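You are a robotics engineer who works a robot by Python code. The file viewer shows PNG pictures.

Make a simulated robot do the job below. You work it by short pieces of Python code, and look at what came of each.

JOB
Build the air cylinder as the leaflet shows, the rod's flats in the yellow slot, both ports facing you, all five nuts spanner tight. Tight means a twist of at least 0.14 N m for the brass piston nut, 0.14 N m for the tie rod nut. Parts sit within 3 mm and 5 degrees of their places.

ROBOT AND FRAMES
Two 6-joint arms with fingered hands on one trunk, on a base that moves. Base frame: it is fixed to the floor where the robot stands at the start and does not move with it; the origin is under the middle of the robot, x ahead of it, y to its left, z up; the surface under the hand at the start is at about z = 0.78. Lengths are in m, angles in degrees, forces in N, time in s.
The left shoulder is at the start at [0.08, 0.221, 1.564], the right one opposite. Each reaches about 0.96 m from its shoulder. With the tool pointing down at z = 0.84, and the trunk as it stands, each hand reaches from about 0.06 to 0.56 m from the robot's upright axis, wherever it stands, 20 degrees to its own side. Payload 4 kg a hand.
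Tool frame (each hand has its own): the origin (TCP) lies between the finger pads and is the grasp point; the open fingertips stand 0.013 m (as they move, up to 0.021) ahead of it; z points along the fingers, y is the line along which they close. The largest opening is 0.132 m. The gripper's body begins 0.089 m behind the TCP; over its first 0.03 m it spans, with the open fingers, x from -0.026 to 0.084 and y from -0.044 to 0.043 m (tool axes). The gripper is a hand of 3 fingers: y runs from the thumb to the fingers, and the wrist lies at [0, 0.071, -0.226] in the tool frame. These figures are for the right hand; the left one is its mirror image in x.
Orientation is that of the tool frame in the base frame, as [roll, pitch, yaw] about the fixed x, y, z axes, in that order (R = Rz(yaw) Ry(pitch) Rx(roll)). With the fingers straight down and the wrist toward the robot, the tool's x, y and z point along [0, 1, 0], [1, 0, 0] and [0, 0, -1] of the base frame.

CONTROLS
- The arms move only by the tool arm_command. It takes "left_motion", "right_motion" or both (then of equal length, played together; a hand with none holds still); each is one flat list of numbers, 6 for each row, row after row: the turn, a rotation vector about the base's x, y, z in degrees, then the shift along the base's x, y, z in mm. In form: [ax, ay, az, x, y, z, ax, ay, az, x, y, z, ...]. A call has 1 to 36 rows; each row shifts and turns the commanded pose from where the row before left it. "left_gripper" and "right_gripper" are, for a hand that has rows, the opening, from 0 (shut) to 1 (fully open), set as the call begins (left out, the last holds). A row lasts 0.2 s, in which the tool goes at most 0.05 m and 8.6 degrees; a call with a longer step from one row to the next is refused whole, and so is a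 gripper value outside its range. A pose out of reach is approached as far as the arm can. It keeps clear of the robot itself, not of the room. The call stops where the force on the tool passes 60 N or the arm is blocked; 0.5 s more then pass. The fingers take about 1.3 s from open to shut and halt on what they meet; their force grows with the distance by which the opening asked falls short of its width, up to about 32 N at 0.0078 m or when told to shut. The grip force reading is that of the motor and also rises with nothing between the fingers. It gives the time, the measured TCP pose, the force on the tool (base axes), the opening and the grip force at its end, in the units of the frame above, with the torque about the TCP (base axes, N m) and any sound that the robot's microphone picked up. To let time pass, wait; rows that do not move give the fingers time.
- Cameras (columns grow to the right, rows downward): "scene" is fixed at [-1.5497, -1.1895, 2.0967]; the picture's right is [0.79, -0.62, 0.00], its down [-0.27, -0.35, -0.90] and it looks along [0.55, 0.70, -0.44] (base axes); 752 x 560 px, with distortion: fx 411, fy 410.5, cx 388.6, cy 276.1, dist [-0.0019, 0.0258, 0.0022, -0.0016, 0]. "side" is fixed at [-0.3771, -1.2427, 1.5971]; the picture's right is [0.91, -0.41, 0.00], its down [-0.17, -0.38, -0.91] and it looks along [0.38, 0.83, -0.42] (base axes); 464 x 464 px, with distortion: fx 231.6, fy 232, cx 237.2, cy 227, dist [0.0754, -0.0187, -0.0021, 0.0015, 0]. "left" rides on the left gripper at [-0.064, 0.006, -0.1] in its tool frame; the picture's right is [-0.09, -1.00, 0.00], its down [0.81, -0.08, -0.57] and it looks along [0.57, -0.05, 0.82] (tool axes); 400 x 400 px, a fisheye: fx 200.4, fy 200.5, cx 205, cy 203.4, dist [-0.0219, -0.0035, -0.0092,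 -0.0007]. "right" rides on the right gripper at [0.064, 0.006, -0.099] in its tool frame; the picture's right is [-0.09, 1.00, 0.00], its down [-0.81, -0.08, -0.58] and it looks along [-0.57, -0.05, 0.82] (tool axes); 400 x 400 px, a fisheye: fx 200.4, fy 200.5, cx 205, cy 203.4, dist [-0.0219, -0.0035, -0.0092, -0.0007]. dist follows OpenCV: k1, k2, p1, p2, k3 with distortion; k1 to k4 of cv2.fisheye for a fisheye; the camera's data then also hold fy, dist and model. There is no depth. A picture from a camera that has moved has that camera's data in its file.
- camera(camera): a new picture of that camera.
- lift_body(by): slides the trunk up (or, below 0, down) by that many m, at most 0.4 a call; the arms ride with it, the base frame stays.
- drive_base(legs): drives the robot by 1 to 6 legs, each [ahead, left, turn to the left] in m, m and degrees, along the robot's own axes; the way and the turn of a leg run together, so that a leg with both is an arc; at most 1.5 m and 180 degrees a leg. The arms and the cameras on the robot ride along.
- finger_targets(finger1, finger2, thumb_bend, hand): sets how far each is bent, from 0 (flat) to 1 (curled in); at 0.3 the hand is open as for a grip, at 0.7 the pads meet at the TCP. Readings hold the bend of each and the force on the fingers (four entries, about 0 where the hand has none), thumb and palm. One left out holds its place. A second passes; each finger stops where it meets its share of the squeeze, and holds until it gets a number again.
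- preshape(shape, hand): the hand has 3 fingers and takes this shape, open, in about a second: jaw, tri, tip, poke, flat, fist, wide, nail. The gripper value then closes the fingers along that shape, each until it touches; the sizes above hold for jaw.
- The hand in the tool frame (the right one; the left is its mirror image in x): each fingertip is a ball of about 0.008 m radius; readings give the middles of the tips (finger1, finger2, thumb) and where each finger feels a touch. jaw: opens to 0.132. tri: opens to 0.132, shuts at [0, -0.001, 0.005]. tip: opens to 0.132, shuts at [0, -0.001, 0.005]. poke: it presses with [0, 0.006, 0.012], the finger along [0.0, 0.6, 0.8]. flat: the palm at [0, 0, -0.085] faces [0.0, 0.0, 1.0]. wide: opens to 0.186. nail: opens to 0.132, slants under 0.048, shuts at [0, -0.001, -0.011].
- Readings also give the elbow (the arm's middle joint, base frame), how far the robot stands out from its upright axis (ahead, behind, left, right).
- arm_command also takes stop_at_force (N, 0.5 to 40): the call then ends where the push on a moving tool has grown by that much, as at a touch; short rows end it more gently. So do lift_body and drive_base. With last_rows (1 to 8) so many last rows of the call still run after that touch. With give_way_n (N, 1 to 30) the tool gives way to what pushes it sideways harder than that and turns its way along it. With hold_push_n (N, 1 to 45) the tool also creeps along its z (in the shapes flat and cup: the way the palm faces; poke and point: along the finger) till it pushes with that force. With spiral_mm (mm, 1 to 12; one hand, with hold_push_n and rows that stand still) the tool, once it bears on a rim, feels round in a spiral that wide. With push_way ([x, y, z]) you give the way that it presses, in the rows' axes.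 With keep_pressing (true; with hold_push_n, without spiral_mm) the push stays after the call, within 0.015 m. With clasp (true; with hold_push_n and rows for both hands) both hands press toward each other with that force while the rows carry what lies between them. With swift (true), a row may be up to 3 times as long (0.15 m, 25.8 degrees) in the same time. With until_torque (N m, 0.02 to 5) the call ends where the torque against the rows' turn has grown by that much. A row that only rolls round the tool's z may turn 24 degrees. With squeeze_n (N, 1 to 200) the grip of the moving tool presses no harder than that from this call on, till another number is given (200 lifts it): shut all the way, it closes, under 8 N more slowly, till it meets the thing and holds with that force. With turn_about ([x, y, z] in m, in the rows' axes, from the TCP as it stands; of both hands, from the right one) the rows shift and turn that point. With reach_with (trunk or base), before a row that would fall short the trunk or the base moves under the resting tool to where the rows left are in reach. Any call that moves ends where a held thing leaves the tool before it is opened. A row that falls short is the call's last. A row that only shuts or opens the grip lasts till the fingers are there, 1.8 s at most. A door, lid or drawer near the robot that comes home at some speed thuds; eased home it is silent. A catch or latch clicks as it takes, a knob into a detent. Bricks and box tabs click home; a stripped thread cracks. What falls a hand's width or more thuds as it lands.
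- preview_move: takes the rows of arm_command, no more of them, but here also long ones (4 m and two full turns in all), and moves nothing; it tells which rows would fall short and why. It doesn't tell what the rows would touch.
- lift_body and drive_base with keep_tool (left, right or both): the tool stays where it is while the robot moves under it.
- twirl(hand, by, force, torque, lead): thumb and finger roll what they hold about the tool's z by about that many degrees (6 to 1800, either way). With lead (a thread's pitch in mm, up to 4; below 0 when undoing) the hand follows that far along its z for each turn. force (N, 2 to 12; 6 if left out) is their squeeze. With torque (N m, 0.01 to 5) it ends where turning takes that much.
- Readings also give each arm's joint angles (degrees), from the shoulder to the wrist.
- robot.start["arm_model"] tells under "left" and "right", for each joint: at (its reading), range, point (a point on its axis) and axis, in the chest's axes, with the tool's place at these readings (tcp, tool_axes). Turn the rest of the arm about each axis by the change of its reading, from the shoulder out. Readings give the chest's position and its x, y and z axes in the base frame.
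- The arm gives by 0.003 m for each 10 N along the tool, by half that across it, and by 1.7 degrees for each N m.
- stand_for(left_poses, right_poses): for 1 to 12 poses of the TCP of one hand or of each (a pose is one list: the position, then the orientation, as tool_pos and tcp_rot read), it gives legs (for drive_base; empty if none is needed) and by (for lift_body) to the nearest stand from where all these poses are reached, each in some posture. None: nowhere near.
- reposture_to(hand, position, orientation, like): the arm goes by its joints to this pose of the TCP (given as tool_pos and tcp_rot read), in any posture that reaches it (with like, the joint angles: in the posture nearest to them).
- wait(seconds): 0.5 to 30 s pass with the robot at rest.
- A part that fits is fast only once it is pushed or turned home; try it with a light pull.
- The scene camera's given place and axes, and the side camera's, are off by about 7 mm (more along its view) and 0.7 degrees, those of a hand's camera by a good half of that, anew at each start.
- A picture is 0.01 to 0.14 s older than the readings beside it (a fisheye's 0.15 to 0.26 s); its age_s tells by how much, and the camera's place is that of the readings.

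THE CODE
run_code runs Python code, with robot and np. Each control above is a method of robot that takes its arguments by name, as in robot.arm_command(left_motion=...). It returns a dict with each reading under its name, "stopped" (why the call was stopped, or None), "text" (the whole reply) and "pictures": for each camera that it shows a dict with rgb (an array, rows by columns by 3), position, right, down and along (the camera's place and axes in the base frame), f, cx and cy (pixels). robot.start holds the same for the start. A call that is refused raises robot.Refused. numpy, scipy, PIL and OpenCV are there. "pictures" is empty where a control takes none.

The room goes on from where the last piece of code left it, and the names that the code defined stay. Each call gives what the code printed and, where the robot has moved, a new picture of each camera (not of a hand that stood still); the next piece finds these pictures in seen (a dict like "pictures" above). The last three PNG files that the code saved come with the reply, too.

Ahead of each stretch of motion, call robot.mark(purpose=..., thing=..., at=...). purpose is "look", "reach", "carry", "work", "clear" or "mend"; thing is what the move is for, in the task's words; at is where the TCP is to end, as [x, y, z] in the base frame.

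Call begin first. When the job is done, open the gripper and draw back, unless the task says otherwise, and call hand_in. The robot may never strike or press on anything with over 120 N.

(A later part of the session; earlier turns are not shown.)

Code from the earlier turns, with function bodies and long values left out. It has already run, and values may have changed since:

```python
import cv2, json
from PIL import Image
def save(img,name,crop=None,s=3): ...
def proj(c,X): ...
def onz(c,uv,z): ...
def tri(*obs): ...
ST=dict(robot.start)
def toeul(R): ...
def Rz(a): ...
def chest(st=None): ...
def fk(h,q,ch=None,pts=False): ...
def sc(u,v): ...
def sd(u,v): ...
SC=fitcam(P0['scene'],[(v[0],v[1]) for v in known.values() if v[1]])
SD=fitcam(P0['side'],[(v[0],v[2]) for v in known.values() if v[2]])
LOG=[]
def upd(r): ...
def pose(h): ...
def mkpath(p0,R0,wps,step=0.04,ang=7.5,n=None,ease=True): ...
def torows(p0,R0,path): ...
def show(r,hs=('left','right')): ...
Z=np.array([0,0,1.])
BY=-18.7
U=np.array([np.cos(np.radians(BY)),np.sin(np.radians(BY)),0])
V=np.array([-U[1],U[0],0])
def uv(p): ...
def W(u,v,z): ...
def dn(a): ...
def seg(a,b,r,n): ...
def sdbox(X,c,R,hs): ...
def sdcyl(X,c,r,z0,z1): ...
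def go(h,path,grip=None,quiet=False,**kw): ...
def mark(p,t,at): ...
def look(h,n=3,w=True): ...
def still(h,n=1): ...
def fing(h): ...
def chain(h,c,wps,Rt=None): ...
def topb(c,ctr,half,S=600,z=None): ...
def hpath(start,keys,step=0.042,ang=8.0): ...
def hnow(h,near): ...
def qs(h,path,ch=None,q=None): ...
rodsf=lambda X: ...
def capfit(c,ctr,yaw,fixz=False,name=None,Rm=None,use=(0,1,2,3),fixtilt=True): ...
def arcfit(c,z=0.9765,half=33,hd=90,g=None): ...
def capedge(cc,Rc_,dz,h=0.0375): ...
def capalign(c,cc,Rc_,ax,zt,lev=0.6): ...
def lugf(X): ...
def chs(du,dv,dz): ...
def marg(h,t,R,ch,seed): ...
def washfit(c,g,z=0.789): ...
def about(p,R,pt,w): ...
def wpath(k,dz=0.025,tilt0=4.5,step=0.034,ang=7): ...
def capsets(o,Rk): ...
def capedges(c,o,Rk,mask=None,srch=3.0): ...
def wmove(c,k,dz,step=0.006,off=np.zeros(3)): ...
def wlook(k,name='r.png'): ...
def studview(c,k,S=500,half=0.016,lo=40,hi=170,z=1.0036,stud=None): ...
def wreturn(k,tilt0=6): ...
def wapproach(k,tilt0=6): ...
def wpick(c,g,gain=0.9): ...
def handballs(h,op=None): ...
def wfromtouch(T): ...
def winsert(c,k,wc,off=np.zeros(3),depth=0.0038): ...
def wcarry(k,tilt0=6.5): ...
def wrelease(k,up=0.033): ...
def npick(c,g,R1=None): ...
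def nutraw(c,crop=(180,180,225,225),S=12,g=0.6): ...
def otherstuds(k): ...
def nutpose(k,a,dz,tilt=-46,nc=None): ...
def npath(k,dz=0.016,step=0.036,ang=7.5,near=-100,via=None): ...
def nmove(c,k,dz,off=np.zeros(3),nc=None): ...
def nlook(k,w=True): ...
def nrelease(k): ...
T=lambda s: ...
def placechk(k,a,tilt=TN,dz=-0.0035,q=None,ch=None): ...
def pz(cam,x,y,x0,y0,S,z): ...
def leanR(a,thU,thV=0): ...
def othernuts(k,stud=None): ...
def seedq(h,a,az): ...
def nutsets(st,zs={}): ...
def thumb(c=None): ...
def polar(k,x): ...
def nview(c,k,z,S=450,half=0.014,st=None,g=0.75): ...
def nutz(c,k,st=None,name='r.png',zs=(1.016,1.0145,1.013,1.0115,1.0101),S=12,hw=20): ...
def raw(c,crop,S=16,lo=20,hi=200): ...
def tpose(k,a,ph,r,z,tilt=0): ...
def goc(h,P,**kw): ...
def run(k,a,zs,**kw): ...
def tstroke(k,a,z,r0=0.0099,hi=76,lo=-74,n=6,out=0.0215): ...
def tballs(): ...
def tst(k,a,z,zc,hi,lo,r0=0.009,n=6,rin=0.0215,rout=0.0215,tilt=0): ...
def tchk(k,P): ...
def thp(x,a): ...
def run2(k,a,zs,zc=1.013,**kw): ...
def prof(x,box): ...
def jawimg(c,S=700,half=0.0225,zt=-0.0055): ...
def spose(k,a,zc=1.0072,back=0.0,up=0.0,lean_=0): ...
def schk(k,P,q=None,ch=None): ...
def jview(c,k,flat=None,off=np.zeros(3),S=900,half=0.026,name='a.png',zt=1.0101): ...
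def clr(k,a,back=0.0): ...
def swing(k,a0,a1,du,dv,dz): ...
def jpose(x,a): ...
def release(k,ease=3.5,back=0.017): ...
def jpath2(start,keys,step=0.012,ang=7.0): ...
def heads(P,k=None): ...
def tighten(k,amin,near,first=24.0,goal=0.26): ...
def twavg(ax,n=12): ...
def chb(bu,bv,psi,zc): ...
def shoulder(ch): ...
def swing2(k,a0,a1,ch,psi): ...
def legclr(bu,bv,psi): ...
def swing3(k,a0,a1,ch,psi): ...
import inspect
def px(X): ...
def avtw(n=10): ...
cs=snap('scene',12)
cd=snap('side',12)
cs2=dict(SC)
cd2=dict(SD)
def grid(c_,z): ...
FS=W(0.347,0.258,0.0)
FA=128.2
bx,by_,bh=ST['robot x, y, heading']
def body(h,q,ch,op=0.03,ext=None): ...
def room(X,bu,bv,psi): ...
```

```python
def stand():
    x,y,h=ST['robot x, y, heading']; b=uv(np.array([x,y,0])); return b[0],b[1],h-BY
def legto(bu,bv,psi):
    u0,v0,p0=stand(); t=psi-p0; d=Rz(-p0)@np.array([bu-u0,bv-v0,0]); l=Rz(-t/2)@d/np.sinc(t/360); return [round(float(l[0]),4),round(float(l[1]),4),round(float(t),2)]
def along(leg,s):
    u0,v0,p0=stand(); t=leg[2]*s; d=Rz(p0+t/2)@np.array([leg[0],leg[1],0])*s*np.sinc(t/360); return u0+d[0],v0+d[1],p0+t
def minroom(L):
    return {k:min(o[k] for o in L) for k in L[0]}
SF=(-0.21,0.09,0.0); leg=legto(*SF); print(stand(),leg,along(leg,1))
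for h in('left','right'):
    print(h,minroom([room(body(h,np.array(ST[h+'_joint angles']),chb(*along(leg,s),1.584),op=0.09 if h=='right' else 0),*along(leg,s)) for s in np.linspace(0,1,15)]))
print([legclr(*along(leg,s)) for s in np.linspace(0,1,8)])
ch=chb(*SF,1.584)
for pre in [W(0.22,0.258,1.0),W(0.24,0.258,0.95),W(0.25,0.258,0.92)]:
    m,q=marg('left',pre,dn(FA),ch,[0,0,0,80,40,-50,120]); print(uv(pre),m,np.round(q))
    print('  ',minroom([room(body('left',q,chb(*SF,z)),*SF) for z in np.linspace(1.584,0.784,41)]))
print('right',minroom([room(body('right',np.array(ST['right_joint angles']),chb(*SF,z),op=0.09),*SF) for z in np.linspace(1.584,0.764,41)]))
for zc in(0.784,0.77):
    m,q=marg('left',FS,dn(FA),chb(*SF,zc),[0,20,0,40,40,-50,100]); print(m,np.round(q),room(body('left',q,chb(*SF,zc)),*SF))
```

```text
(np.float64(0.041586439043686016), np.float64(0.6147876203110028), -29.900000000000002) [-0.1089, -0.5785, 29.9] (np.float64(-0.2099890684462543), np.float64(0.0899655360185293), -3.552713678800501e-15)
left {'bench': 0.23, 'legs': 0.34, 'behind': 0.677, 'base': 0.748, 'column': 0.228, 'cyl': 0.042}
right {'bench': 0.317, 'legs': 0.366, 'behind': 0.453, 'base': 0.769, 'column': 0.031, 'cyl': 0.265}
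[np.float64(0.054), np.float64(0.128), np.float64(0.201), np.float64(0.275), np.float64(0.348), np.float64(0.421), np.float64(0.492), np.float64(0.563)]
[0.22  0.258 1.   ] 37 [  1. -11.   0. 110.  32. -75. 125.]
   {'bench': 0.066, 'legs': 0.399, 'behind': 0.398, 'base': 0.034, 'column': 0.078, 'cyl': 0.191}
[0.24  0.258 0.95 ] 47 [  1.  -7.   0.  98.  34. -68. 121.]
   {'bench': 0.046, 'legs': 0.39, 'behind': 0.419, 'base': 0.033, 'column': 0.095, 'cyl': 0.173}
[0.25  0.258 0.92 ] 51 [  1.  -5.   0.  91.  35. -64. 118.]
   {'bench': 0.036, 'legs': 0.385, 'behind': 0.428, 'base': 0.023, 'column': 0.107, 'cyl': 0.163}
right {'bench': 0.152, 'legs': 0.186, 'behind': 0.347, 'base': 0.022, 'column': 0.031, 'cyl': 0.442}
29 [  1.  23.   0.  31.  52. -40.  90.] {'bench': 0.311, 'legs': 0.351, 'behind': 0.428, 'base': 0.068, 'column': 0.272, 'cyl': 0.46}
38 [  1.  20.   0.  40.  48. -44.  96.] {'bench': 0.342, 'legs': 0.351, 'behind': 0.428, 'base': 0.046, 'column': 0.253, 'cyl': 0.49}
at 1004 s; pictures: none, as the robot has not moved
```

```python
mark('mend','spanner on the floor',W(0.30,-0.084,1.005))
r=upd(robot.drive_base(legs=[leg])); print(r['stopped'],stand(),ST['chest position'])
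if not r['stopped']:
    pre=W(0.215,0.258,1.0); p,R=pose('left'); print(uv(p),hnow('left',95))
    P=hpath((p,hnow('left',95)),[(W(0.25,0.09,1.003),112),(pre,FA)])
    Q=qs('left',P); print(np.round(Q[-1]),minroom([room(body('left',q[:7],chest()),*stand()) for q in Q]))
    mark('mend','spanner on the floor',pre)
    r=go('left',P,grip=0.030/0.132,squeeze_n=200) if robot.preview_move(left_motion=torows(p,R,P))['text'].startswith('every') else print('no')
    cl=look('left',n=8); save(cl['rgb'],'a.png',(100,0,330,230),4)
    print(proj(cl,np.array([W(0.403,0.303,0),W(0.29,0.214,0)])))
```

```text
None (np.float64(-0.21229310545311), np.float64(0.09040872400976975), -0.5) [-0.1716, 0.155, 1.5836]
[ 0.2958 -0.0941  1.0054] 94.70017453314674
[  1. -11.   0. 110.  32. -74. 126.   0.] {'bench': 0.236, 'legs': 0.353, 'behind': 0.485, 'base': 0.717, 'column': 0.077, 'cyl': 0.162}
t=1011.1 stopped=None
 left pos=[0.2855, 0.1746, 1.001] rot=[-179.9, 0.0, -160.4] F=[-1.0, 0.2, -0.5] M=[-0.03, 0.0, 0.02] open=0.029 grip=0.0 q=[0.4, -11.7, 0.0, 111.1, 31.8, -74.5, 126.4]
[[222.4827  63.5567]
 [219.6502  88.467 ]]
at 1012 s; pictures: scene, right, left, side, a.png
```

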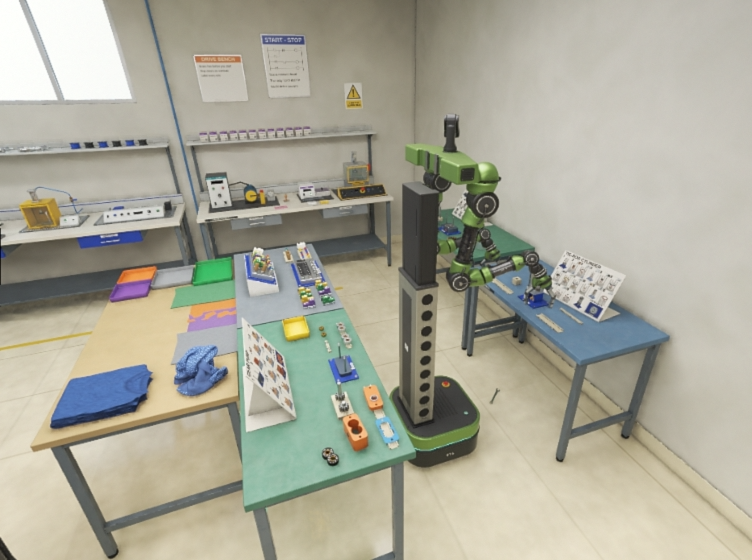

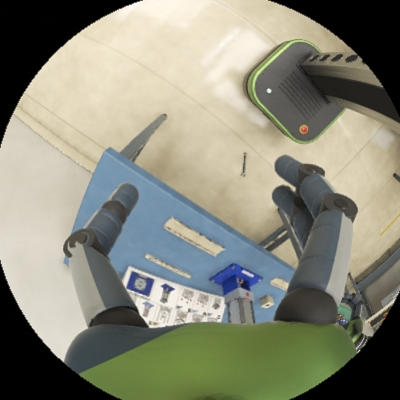

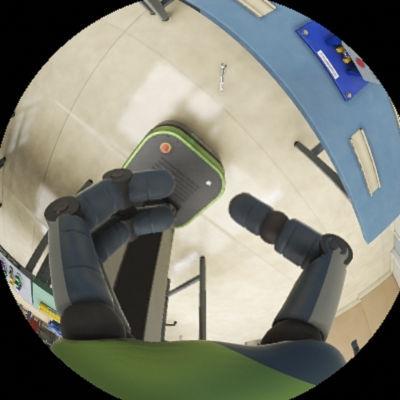

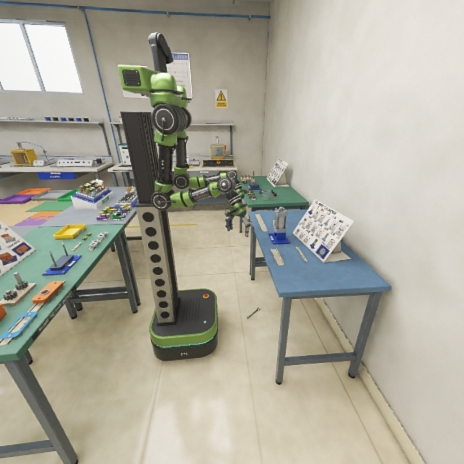

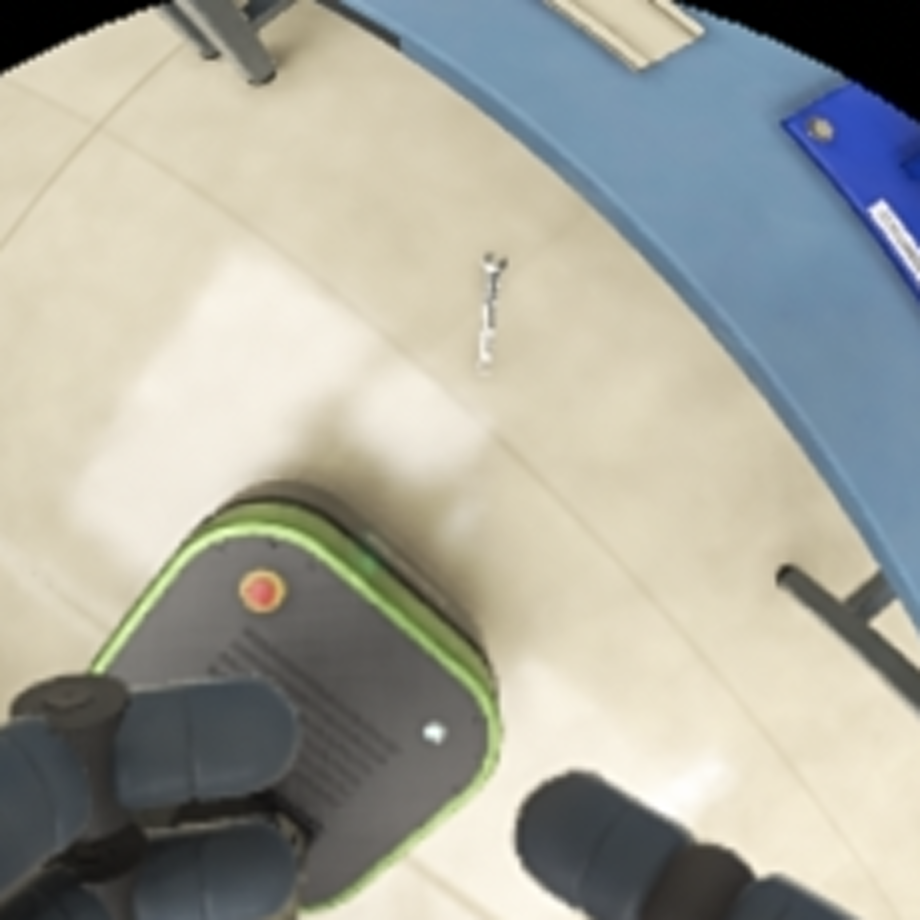

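```python
mark('mend','spanner on the floor',W(0.215,0.258,0.20))
r=upd(robot.lift_body(by=-0.4)); show(r)
if not r['stopped']:
    r=upd(robot.lift_body(by=-0.4)); show(r)
print(ST['chest position'],ST['trunk travel left (down, up)'])
cl=look('left',n=6)
im,res=topb(cl,W(0.347,0.258,0.003),0.11,880); Image.fromarray(im).save('a.png'); print(1/res/1000)
```

```text
t=1017.0 stopped=None
 left pos=[0.2851, 0.1743, 0.6019] rot=[180.0, 0.1, -160.4] F=[1.0, -0.2, 0.4] M=[0.01, 0.03, 0.0] open=0.029 grip=0.1 q=[0.2, -11.8, 0.0, 111.2, 31.6, -74.4, 126.5]
 right pos=[0.0691, -0.28, 0.6771] rot=[179.8, -0.1, -154.2] F=[0.2, -1.5, 0.5] M=[0.02, -0.02, 0.0] open=0.0911 grip=0.1 q=[14.7, -18.7, 0.0, 129.5, -19.7, -75.9, -150.8]
t=1022.4 stopped=None
 left pos=[0.287, 0.1753, 0.2032] rot=[180.0, 0.1, -160.4] F=[-0.1, 0.8, 0.2] M=[0.0, -0.02, 0.0] open=0.029 grip=0.0 q=[0.3, -11.8, 0.0, 111.3, 31.6, -74.5, 126.5]
 right pos=[0.0685, -0.2804, 0.277] rot=[179.8, -0.1, -154.2] F=[0.7, 0.5, -0.9] M=[0.0, -0.02, -0.01] open=0.0911 grip=0.0 q=[14.5, -18.6, 0.0, 129.6, -19.7, -76.0, -150.7]
[-0.1739, 0.1562, 0.7837] [-0.036, 0.804]
4.0
at 1023 s; pictures: scene, right, left, side, a.png
```

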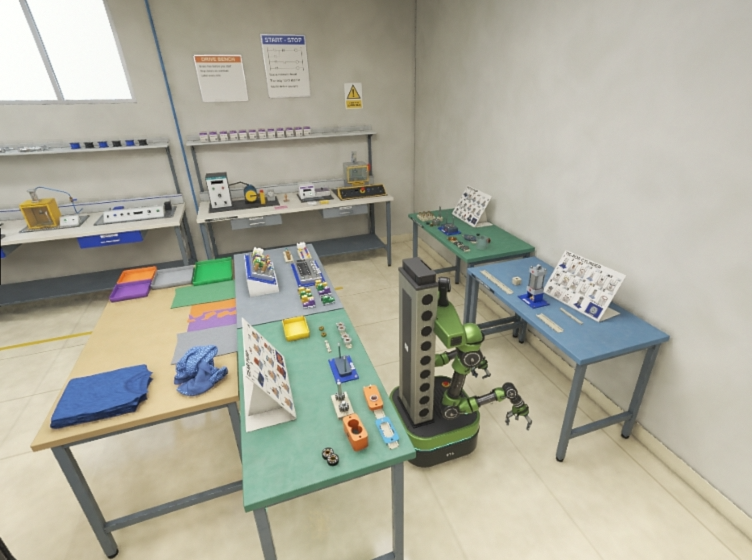

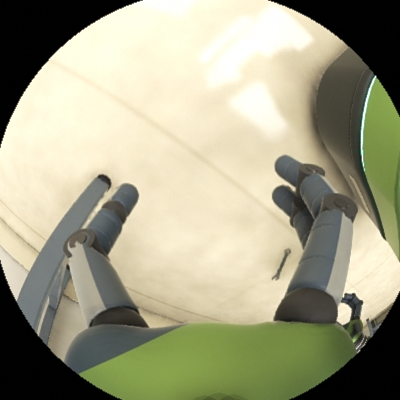

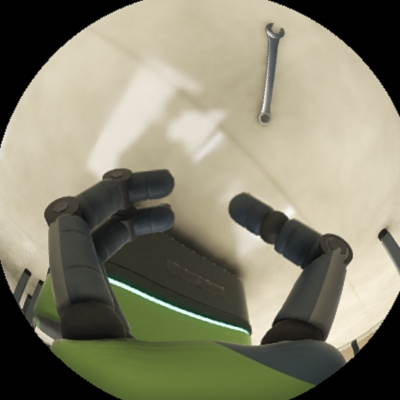

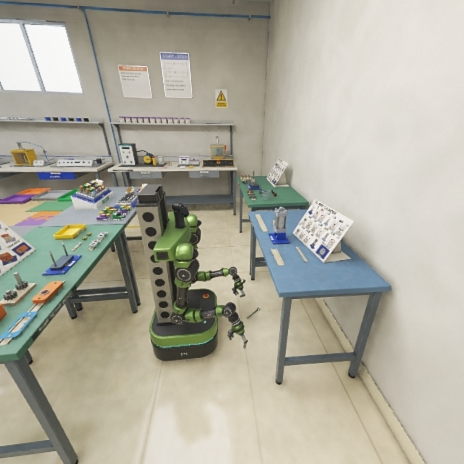

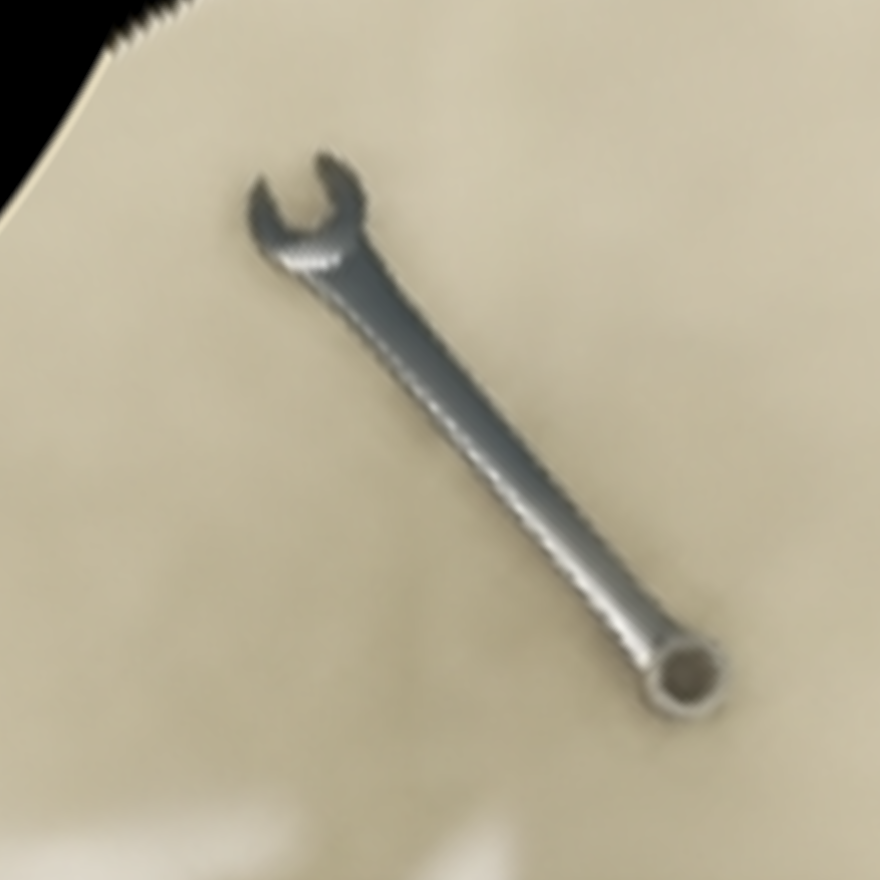

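```python
jw=W(0.407,0.2935,0.003); rg=W(0.2888,0.1963,0.003); e=(rg-jw)/np.linalg.norm(rg-jw); FA=np.degrees(np.arctan2(-e@V,-e@U))+90; g=jw+0.078*e; print(uv(g),FA)
p,R=pose('left'); t=np.r_[g[:2],0.04]
P=hpath((p,hnow('left',128)),[(0.35*p+0.65*t+0.012*Z,FA),(t,FA)],step=0.036)
Q=qs('left',P+[(np.r_[g[:2],0.0],dn(FA))]); print(np.round(Q[[0,-2,-1]]),minroom([room(body('left',q[:7],chest()),*stand()) for q in Q]))
mark('mend','spanner on the floor',t)
r=go('left',P)
cl=look('left',n=6); im,res=topb(cl,np.r_[g[:2],0.004],0.1,1000); Image.fromarray(im).save('a.png'); print(1/res/1000,uv(cl['toolb'][0]),ST['chest position'])
```

```text
[0.3468 0.244  0.003 ] 129.4316581607328
[[ -0.  -7.   0. 103.  32. -71. 125.   0.]
 [ -2.  16.   0.  50.  42. -46. 107.   0.]
 [ -2.  24.   0.  30.  52. -38.  93.   0.]] {'bench': 0.265, 'legs': 0.366, 'behind': 0.417, 'base': 0.031, 'column': 0.097, 'cyl': 0.406}
t=1024.6 stopped=None
 left pos=[0.4045, 0.1194, 0.0375] rot=[-179.9, 0.0, -159.4] F=[-0.2, -0.8, -0.5] M=[-0.02, 0.01, 0.0] open=0.029 grip=0.0 q=[-1.7, 15.0, 0.0, 52.2, 41.8, -46.6, 107.4]
5.0 [0.3436 0.2418 0.0375] [-0.1735, 0.156, 0.7837]
at 1025 s; pictures: scene, left, side, a.png
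```

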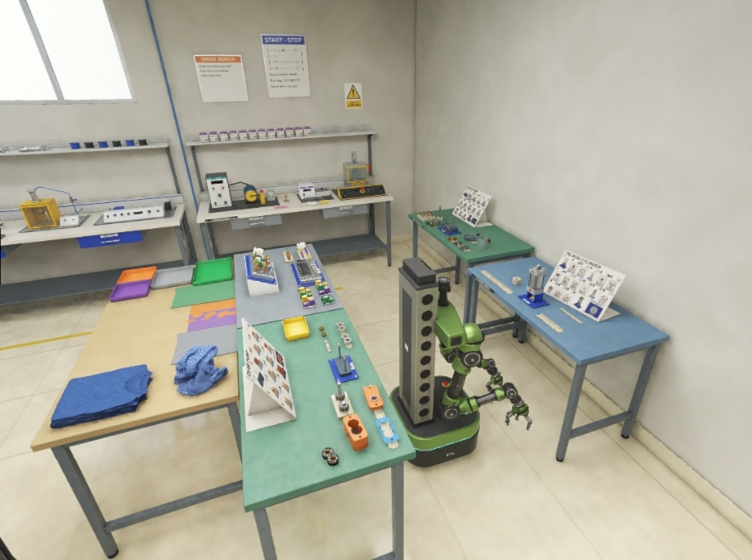

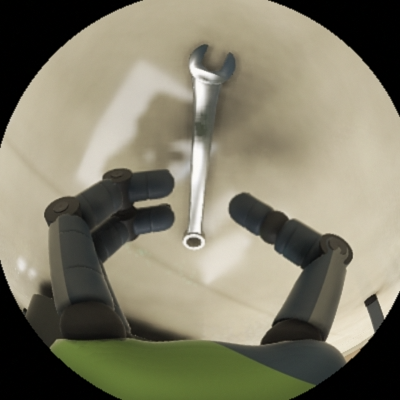

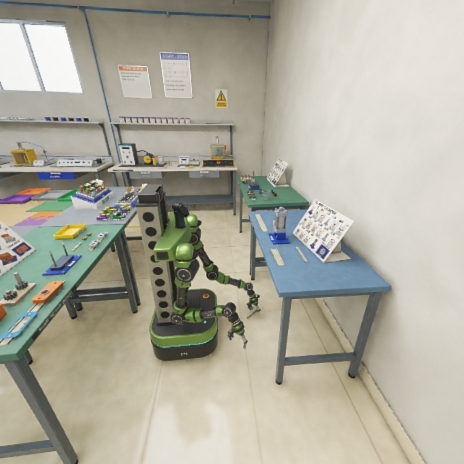

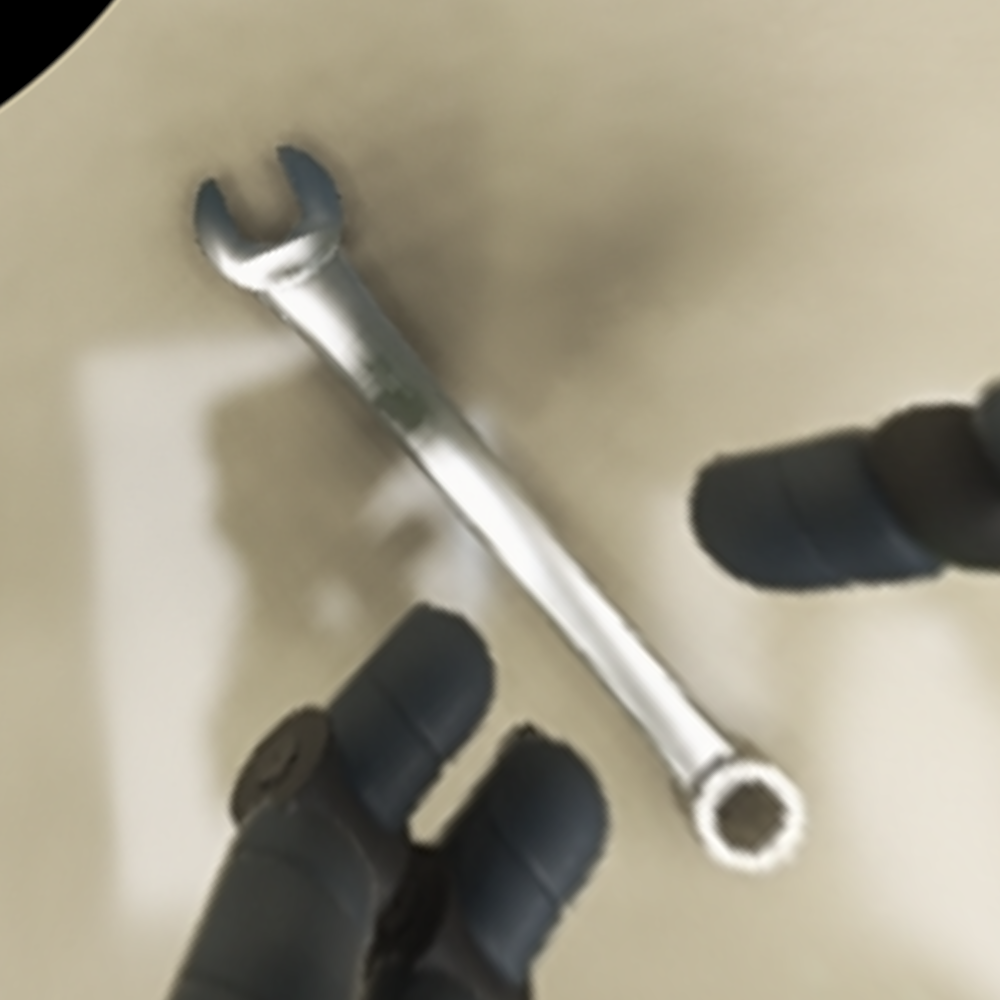

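```python
g=W(0.3443,0.2423,0); Rt=dn(128.7); t=g-Rt@[0,-0.0007,0]
mark('mend','spanner on the floor',t)
r=go('left',chain('left',cl,[(t+0.007*Z,0.016)],Rt))
p,R=pose('left')
r=go('left',mkpath(p,R,[(p-0.012*Z,R,0.002)]),stop_at_force=2.5)
r=go('left',still('left',4),hold_push_n=3); fing('left')
c1=look('left',n=4,w=False); print(uv(c1['toolb'][0]))
im,res=topb(c1,np.r_[g[:2],0.004],0.1,1000); Image.fromarray(im).save('a.png')
```

```text
t=1026.7 stopped=None
 left pos=[0.4065, 0.1207, 0.0074] rot=[-180.0, -0.2, -159.8] F=[-0.3, 0.4, 0.6] M=[-0.04, 0.01, 0.03] open=0.029 grip=0.1 q=[-1.4, 20.0, 0.0, 38.6, 48.3, -40.9, 97.8]
t=1028.6 stopped=stopped in row 6 (left hand): the force on the tool changed by as much as was asked; the commanded pose now lies on the row's line, as far along as the tool got
 left pos=[0.407, 0.1204, -0.0019] rot=[-180.0, -0.2, -159.8] F=[-1.1, -0.7, -0.1] M=[0.0, -0.03, 0.0] open=0.0295 grip=0.0 q=[-1.4, 22.3, 0.0, 33.0, 51.5, -38.8, 93.8]
['clock: 1028.6', "left joints allow a turn about the tool's z of: [10.0, -30.0]", "stopped in row 6 (left hand): the force on the tool changed by as much as was asked; the commanded pose now lies on the row's line, as far along as the tool got"]
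t=1029.8 stopped=None
 left pos=[0.4071, 0.1203, -0.0023] rot=[-179.9, -0.1, -159.8] F=[-1.1, 0.5, 3.4] M=[-0.07, -0.02, -0.01] open=0.0296 grip=0.0 q=[-1.4, 22.4, 0.0, 32.6, 51.9, -38.6, 93.2]
 tips [[-0.0114, 0.0222, -0.0096], [0.0115, 0.0234, -0.0112], [0.0008, -0.024, -0.0119]] ff [0.0, 0.0, 0.0, 0.0, 3.1, 0.0] bend [0.66, 0.66, 0.48] {'left_touch': [None, None, [0.0005, -0.0237, -0.0019]], 'the left tool went since the first touch': [-0.0005, 0.0017, -0.0056]}
[ 0.3462  0.2439 -0.0016]
at 1030 s; pictures: scene, left, side, a.png
```

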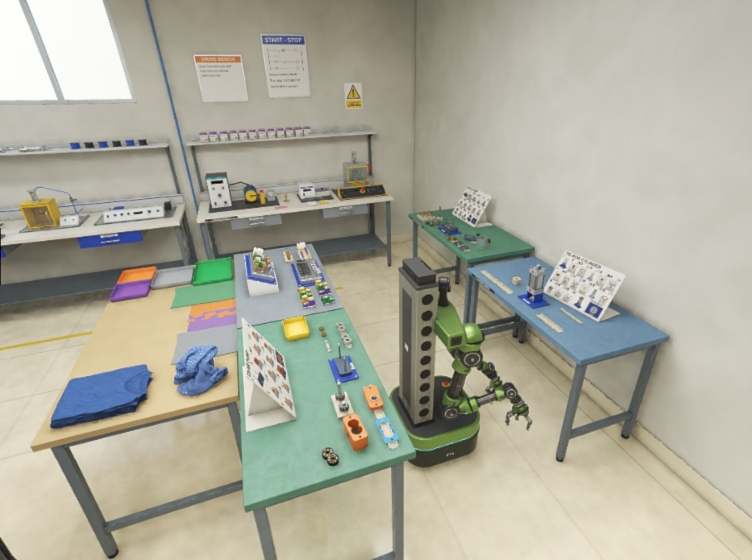

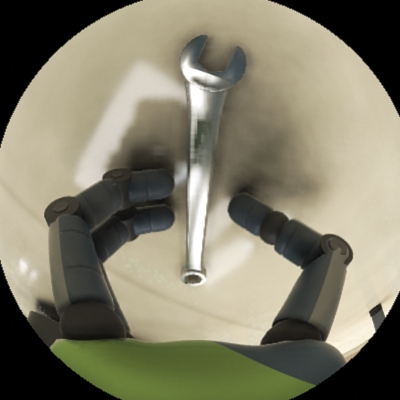

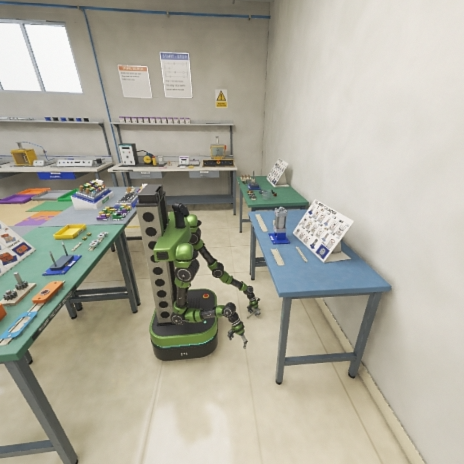

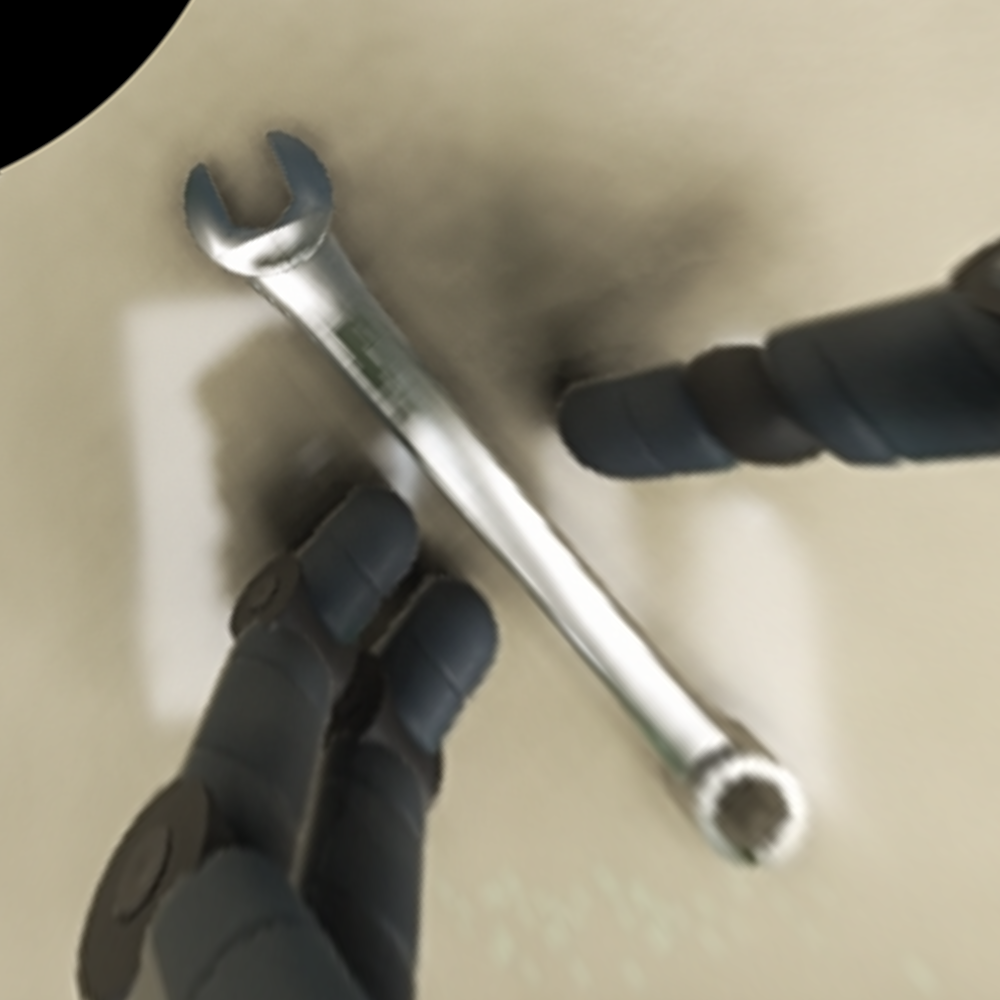

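```python
r=go('left',still('left',6),grip=0,squeeze_n=8,hold_push_n=3); fing('left')
c1=look('left',n=4,w=False)
ff=ST['left_finger forces']
if ST['left_opening']>0.003 and ff[0]>1 and ff[1]>1:
    p,R=pose('left'); mark('mend','spanner off the floor',p+0.024*Z)
    r=go('left',mkpath(p,R,[(p+0.008*Z,R,0.004),(p+0.024*Z,R,0.008)])); fing('left')
c2=look('left',n=4); fing('left')
old=[c_ for c_ in LOG if c_.get('hand')=='left' and 955<c_['t']<975]; print([c_['t'] for c_ in old])
Image.fromarray(np.hstack([cv2.resize(c_['rgb'][20:300,140:280],None,fx=3,fy=3,interpolation=cv2.INTER_CUBIC) for c_ in (old[0],old[-1],c1,c2)])).save('a.png')
```

```text
t=1032.0 stopped=None
 left pos=[0.4075, 0.1203, -0.0018] rot=[180.0, -0.1, -159.8] F=[0.0, -0.6, 4.1] M=[0.02, -0.01, 0.01] open=0.0085 grip=5.2 q=[-1.4, 22.4, 0.0, 32.6, 51.6, -38.7, 93.5]
 tips [[-0.0118, 0.0118, -0.0119], [0.0117, 0.011, -0.0106], [0.0001, -0.0106, -0.0143]] ff [0.2, 2.6, 0.1, 0.0, 3.6, 0.0] bend [0.73, 0.73, 0.55] {'left_touch': [None, [0.0099, 0.0053, -0.0056], [-0.0004, -0.0074, -0.0073]], 'the left tool went since the first touch': [-0.0005, 0.0017, -0.0056]}
 tips [[-0.0118, 0.0118, -0.0119], [0.0117, 0.011, -0.0106], [0.0001, -0.0106, -0.0143]] ff [0.2, 2.7, 0.0, 0.2, 3.5, 0.0] bend [0.73, 0.73, 0.55] {'left_touch': [None, [0.0103, 0.0057, -0.0066], [-0.0003, -0.0073, -0.007]], 'the left tool went since the first touch': [-0.0005, 0.0017, -0.0056]}
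[960.5, 963.0, 972.1]
at 1033 s; pictures: scene, left, side, a.png
```

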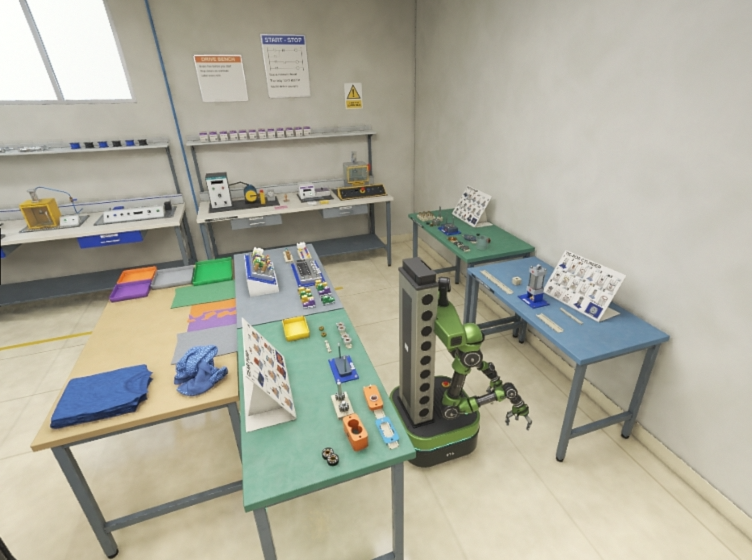

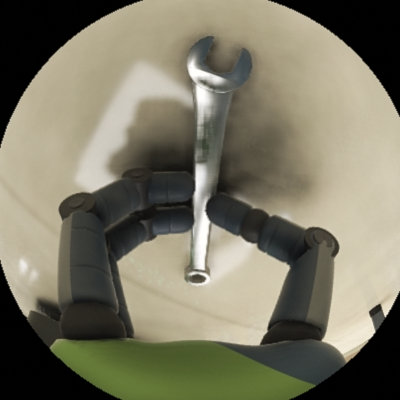

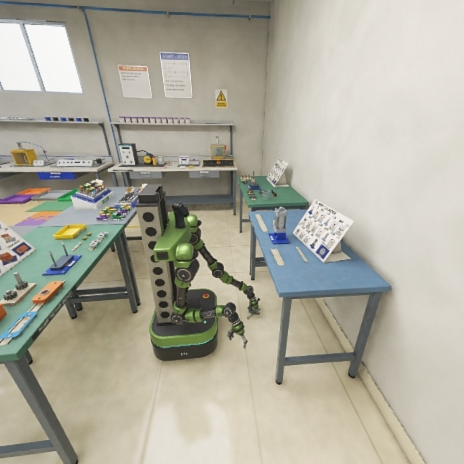

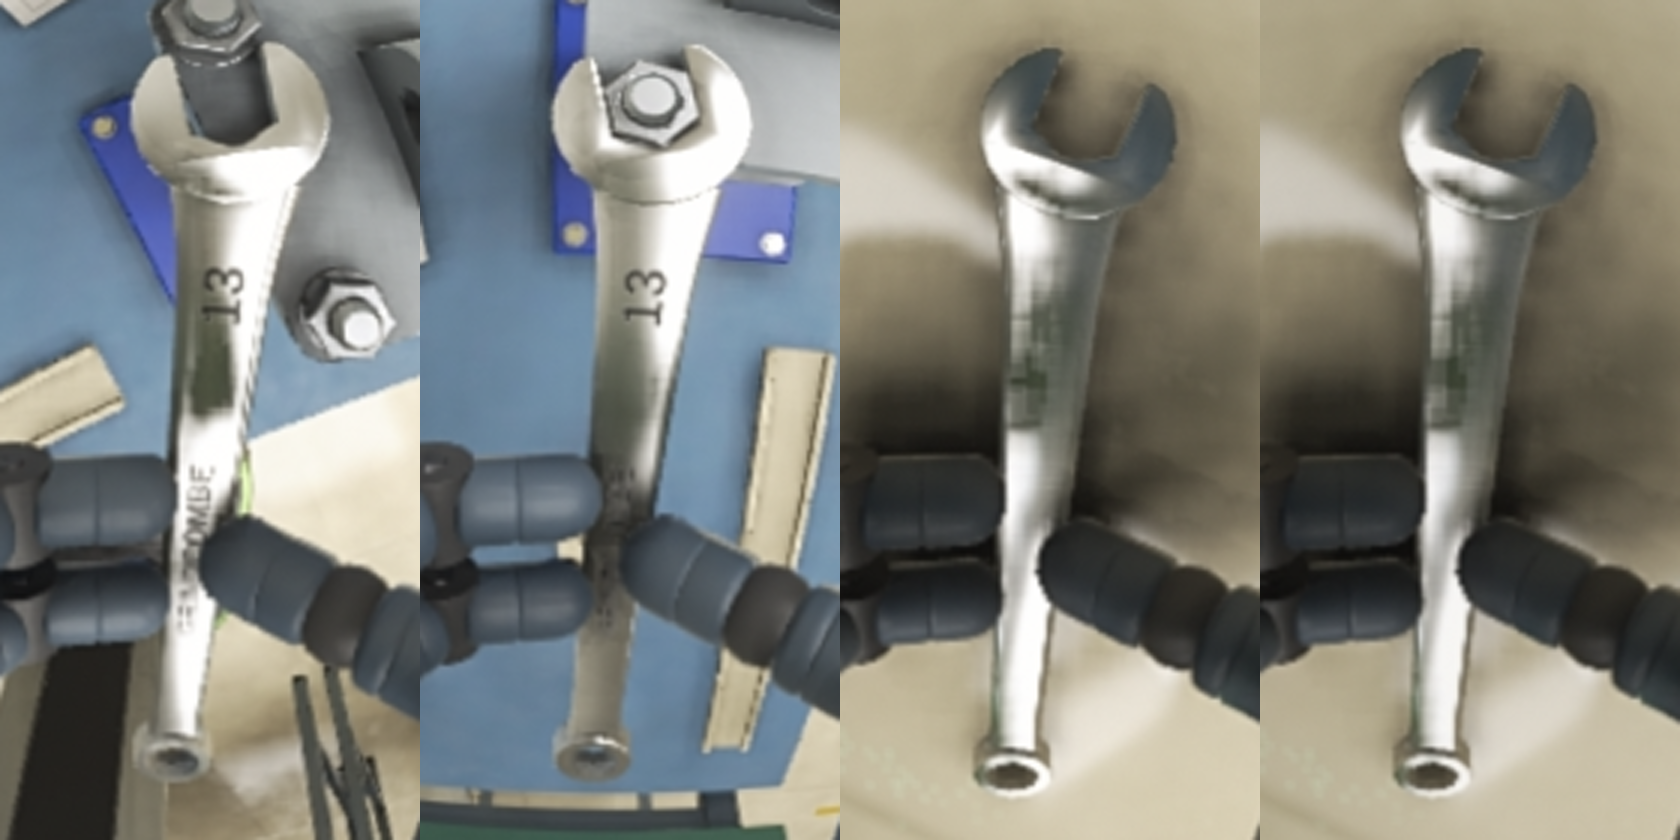

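```python
r=go('left',still('left',5),grip=0,squeeze_n=14,hold_push_n=4); fing('left')
c2=look('left',n=4,w=False); fing('left')
Image.fromarray(np.hstack([cv2.resize(c_['rgb'][20:300,140:280],None,fx=3,fy=3,interpolation=cv2.INTER_CUBIC) for c_ in (old[0],old[-1],c1,c2)])).save('a.png')
```

```text
t=1034.0 stopped=None
 left pos=[0.4075, 0.1204, -0.0019] rot=[180.0, 0.0, -159.8] F=[1.4, 0.8, 4.2] M=[-0.03, 0.03, 0.0] open=0.0084 grip=4.7 q=[-1.4, 22.4, 0.0, 32.6, 51.7, -38.6, 93.5]
 tips [[-0.0118, 0.0118, -0.0119], [0.0117, 0.011, -0.0106], [0.0001, -0.0106, -0.0143]] ff [0.3, 3.3, 0.0, 0.0, 4.5, 0.0] bend [0.73, 0.73, 0.55] {'left_touch': [[-0.0162, 0.0059, -0.0047], [0.0097, 0.0051, -0.005], [0.0008, -0.0057, -0.0055]], 'the left tool went since the first touch': [-0.0005, 0.0017, -0.0056]}
 tips [[-0.0118, 0.0118, -0.0119], [0.0117, 0.011, -0.0106], [0.0001, -0.0106, -0.0143]] ff [0.3, 3.3, 0.0, 0.0, 4.5, 0.0] bend [0.73, 0.73, 0.55] {'left_touch': [[-0.0162, 0.0059, -0.0047], [0.0097, 0.0051, -0.005], [0.0008, -0.0057, -0.0055]], 'the left tool went since the first touch': [-0.0005, 0.0017, -0.0056]}
at 1034 s; pictures: scene, side, a.png
```

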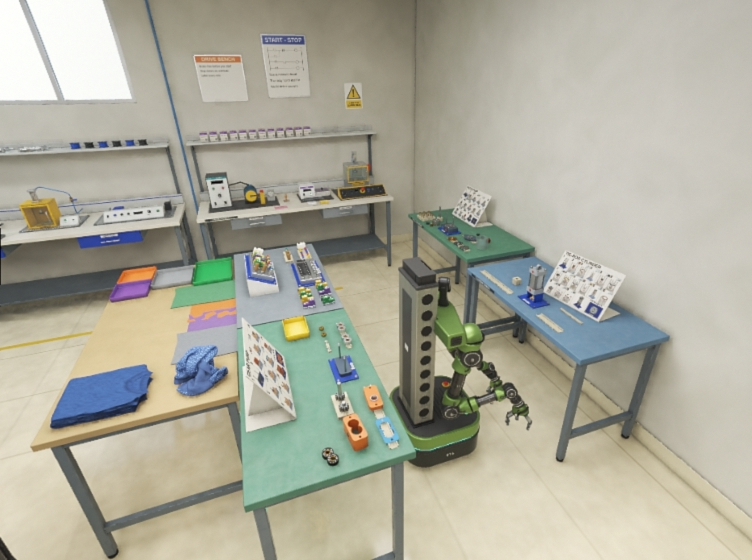

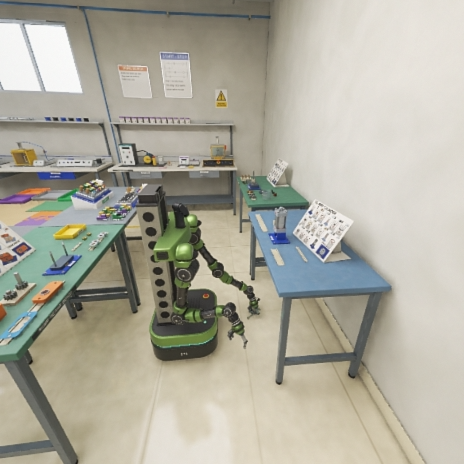

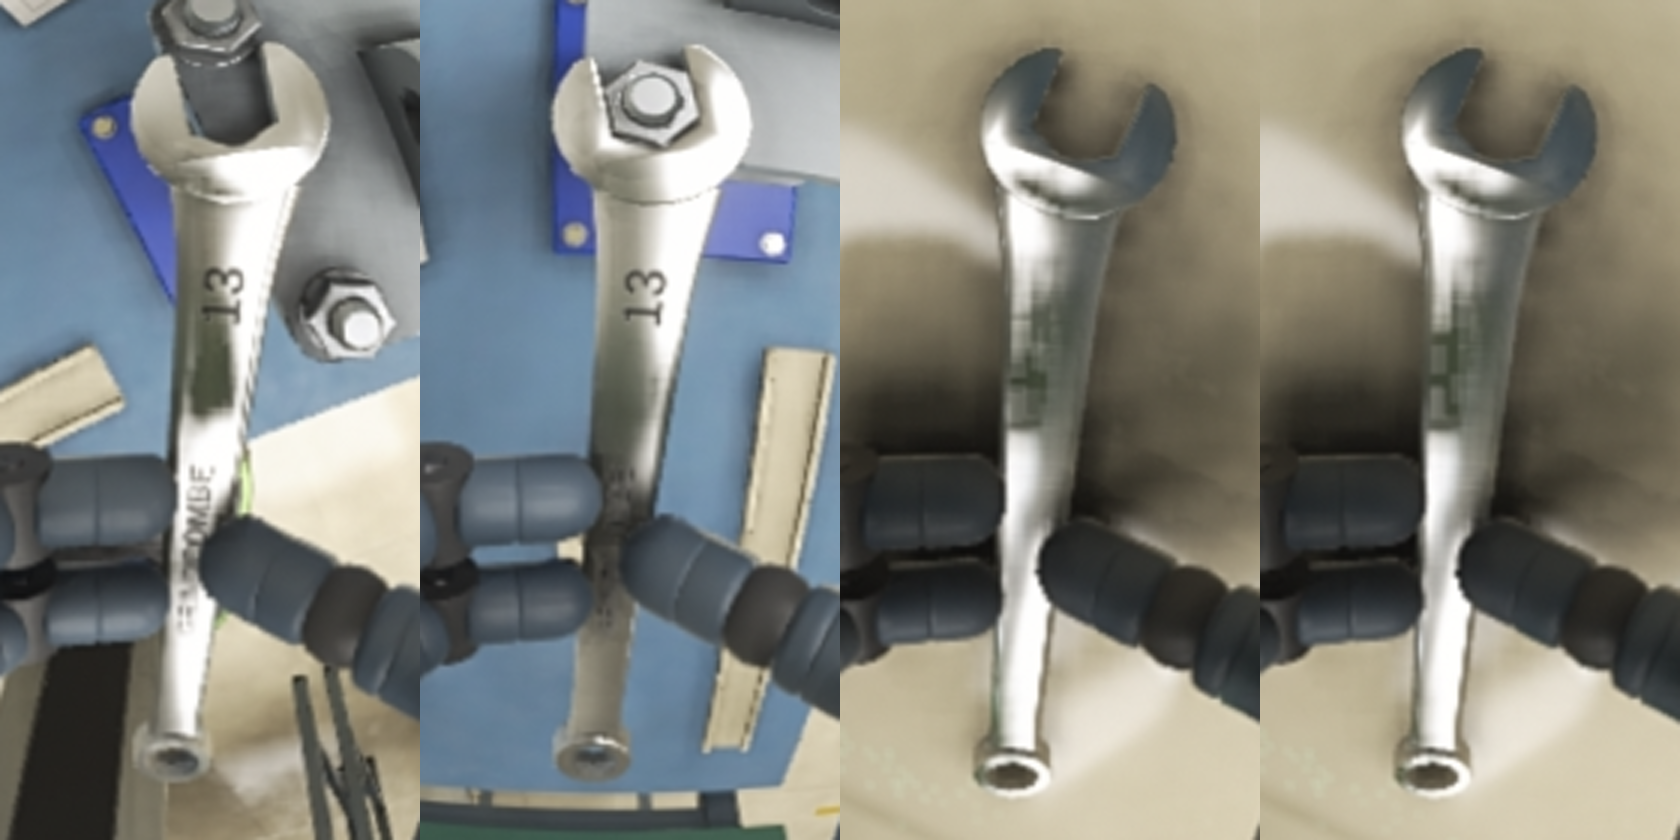

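```python
r=go('left',still('left',3),grip=0,squeeze_n=14); fing('left')
c2=look('left',n=4,w=False); fing('left')
Image.fromarray(np.hstack([cv2.resize(c_['rgb'][20:300,140:280],None,fx=3,fy=3,interpolation=cv2.INTER_CUBIC) for c_ in (old[0],old[-1],c1,c2)])).save('a.png')
print([l for l in r['text'].split('\n') if not l.startswith(('right_','chest','stands','trunk','robot x'))])
```

```text
t=1034.6 stopped=None
 left pos=[0.4075, 0.1204, -0.0019] rot=[-179.9, 0.0, -159.8] F=[0.0, 1.3, 5.2] M=[-0.02, -0.01, -0.01] open=0.0085 grip=5.2 q=[-1.4, 22.4, 0.0, 32.6, 51.7, -38.6, 93.4]
 tips [[-0.0118, 0.0118, -0.0119], [0.0117, 0.011, -0.0106], [0.0001, -0.0106, -0.0143]] ff [0.3, 3.6, 0.0, 0.1, 4.6, 0.0] bend [0.73, 0.73, 0.55] {'left_touch': [[-0.0159, 0.0055, -0.0049], [0.0093, 0.005, -0.0053], [0.0007, -0.0075, -0.0062]], 'the left tool went since the first touch': [-0.0005, 0.0017, -0.0056]}
 tips [[-0.0118, 0.0118, -0.0119], [0.0117, 0.011, -0.0106], [0.0001, -0.0106, -0.0143]] ff [0.3, 3.6, 0.0, 0.1, 4.6, 0.0] bend [0.73, 0.73, 0.55] {'left_touch': [[-0.0159, 0.0055, -0.0049], [0.0093, 0.005, -0.0053], [0.0007, -0.0075, -0.0062]], 'the left tool went since the first touch': [-0.0005, 0.0017, -0.0056]}
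['clock: 1034.6', 'left_tool_pos: [0.4075, 0.1204, -0.0019]', 'left_tcp_rot: [-179.9, 0.0, -159.8]', 'left_force: [0.0, 1.3, 5.2]', 'left_mean force: [0.53, 0.35, 5.06]', 'left_moment: [-0.02, -0.01, -0.01]', 'left_opening: 0.0085', 'left_finger_force: 5.2', 'left_shape: nail', 'left_bend: [0.73, 0.73, 0.55]', 'left_finger forces: [0.3, 3.6, 0.0, 0.1, 4.6, 0.0]', 'left_fingertips: [[-0.0118, 0.0118, -0.0119], [0.0117, 0.011, -0.0106], [0.0001, -0.0106, -0.0143]]', 'left_touch: [[-0.0159, 0.0055, -0.0049], [0.0093, 0.005, -0.0053], [0.0007, -0.0075, -0.0062]]', 'left_joint angles: [-1.4, 22.4, 0.0, 32.6, 51.7, -38.6, 93.4]', 'left_elbow: [0.1392, 0.276, 0.4517]', "left joints allow a turn about the tool's z of: [10.0, -30.0]"]
at 1035 s; pictures: scene, side, a.png
```

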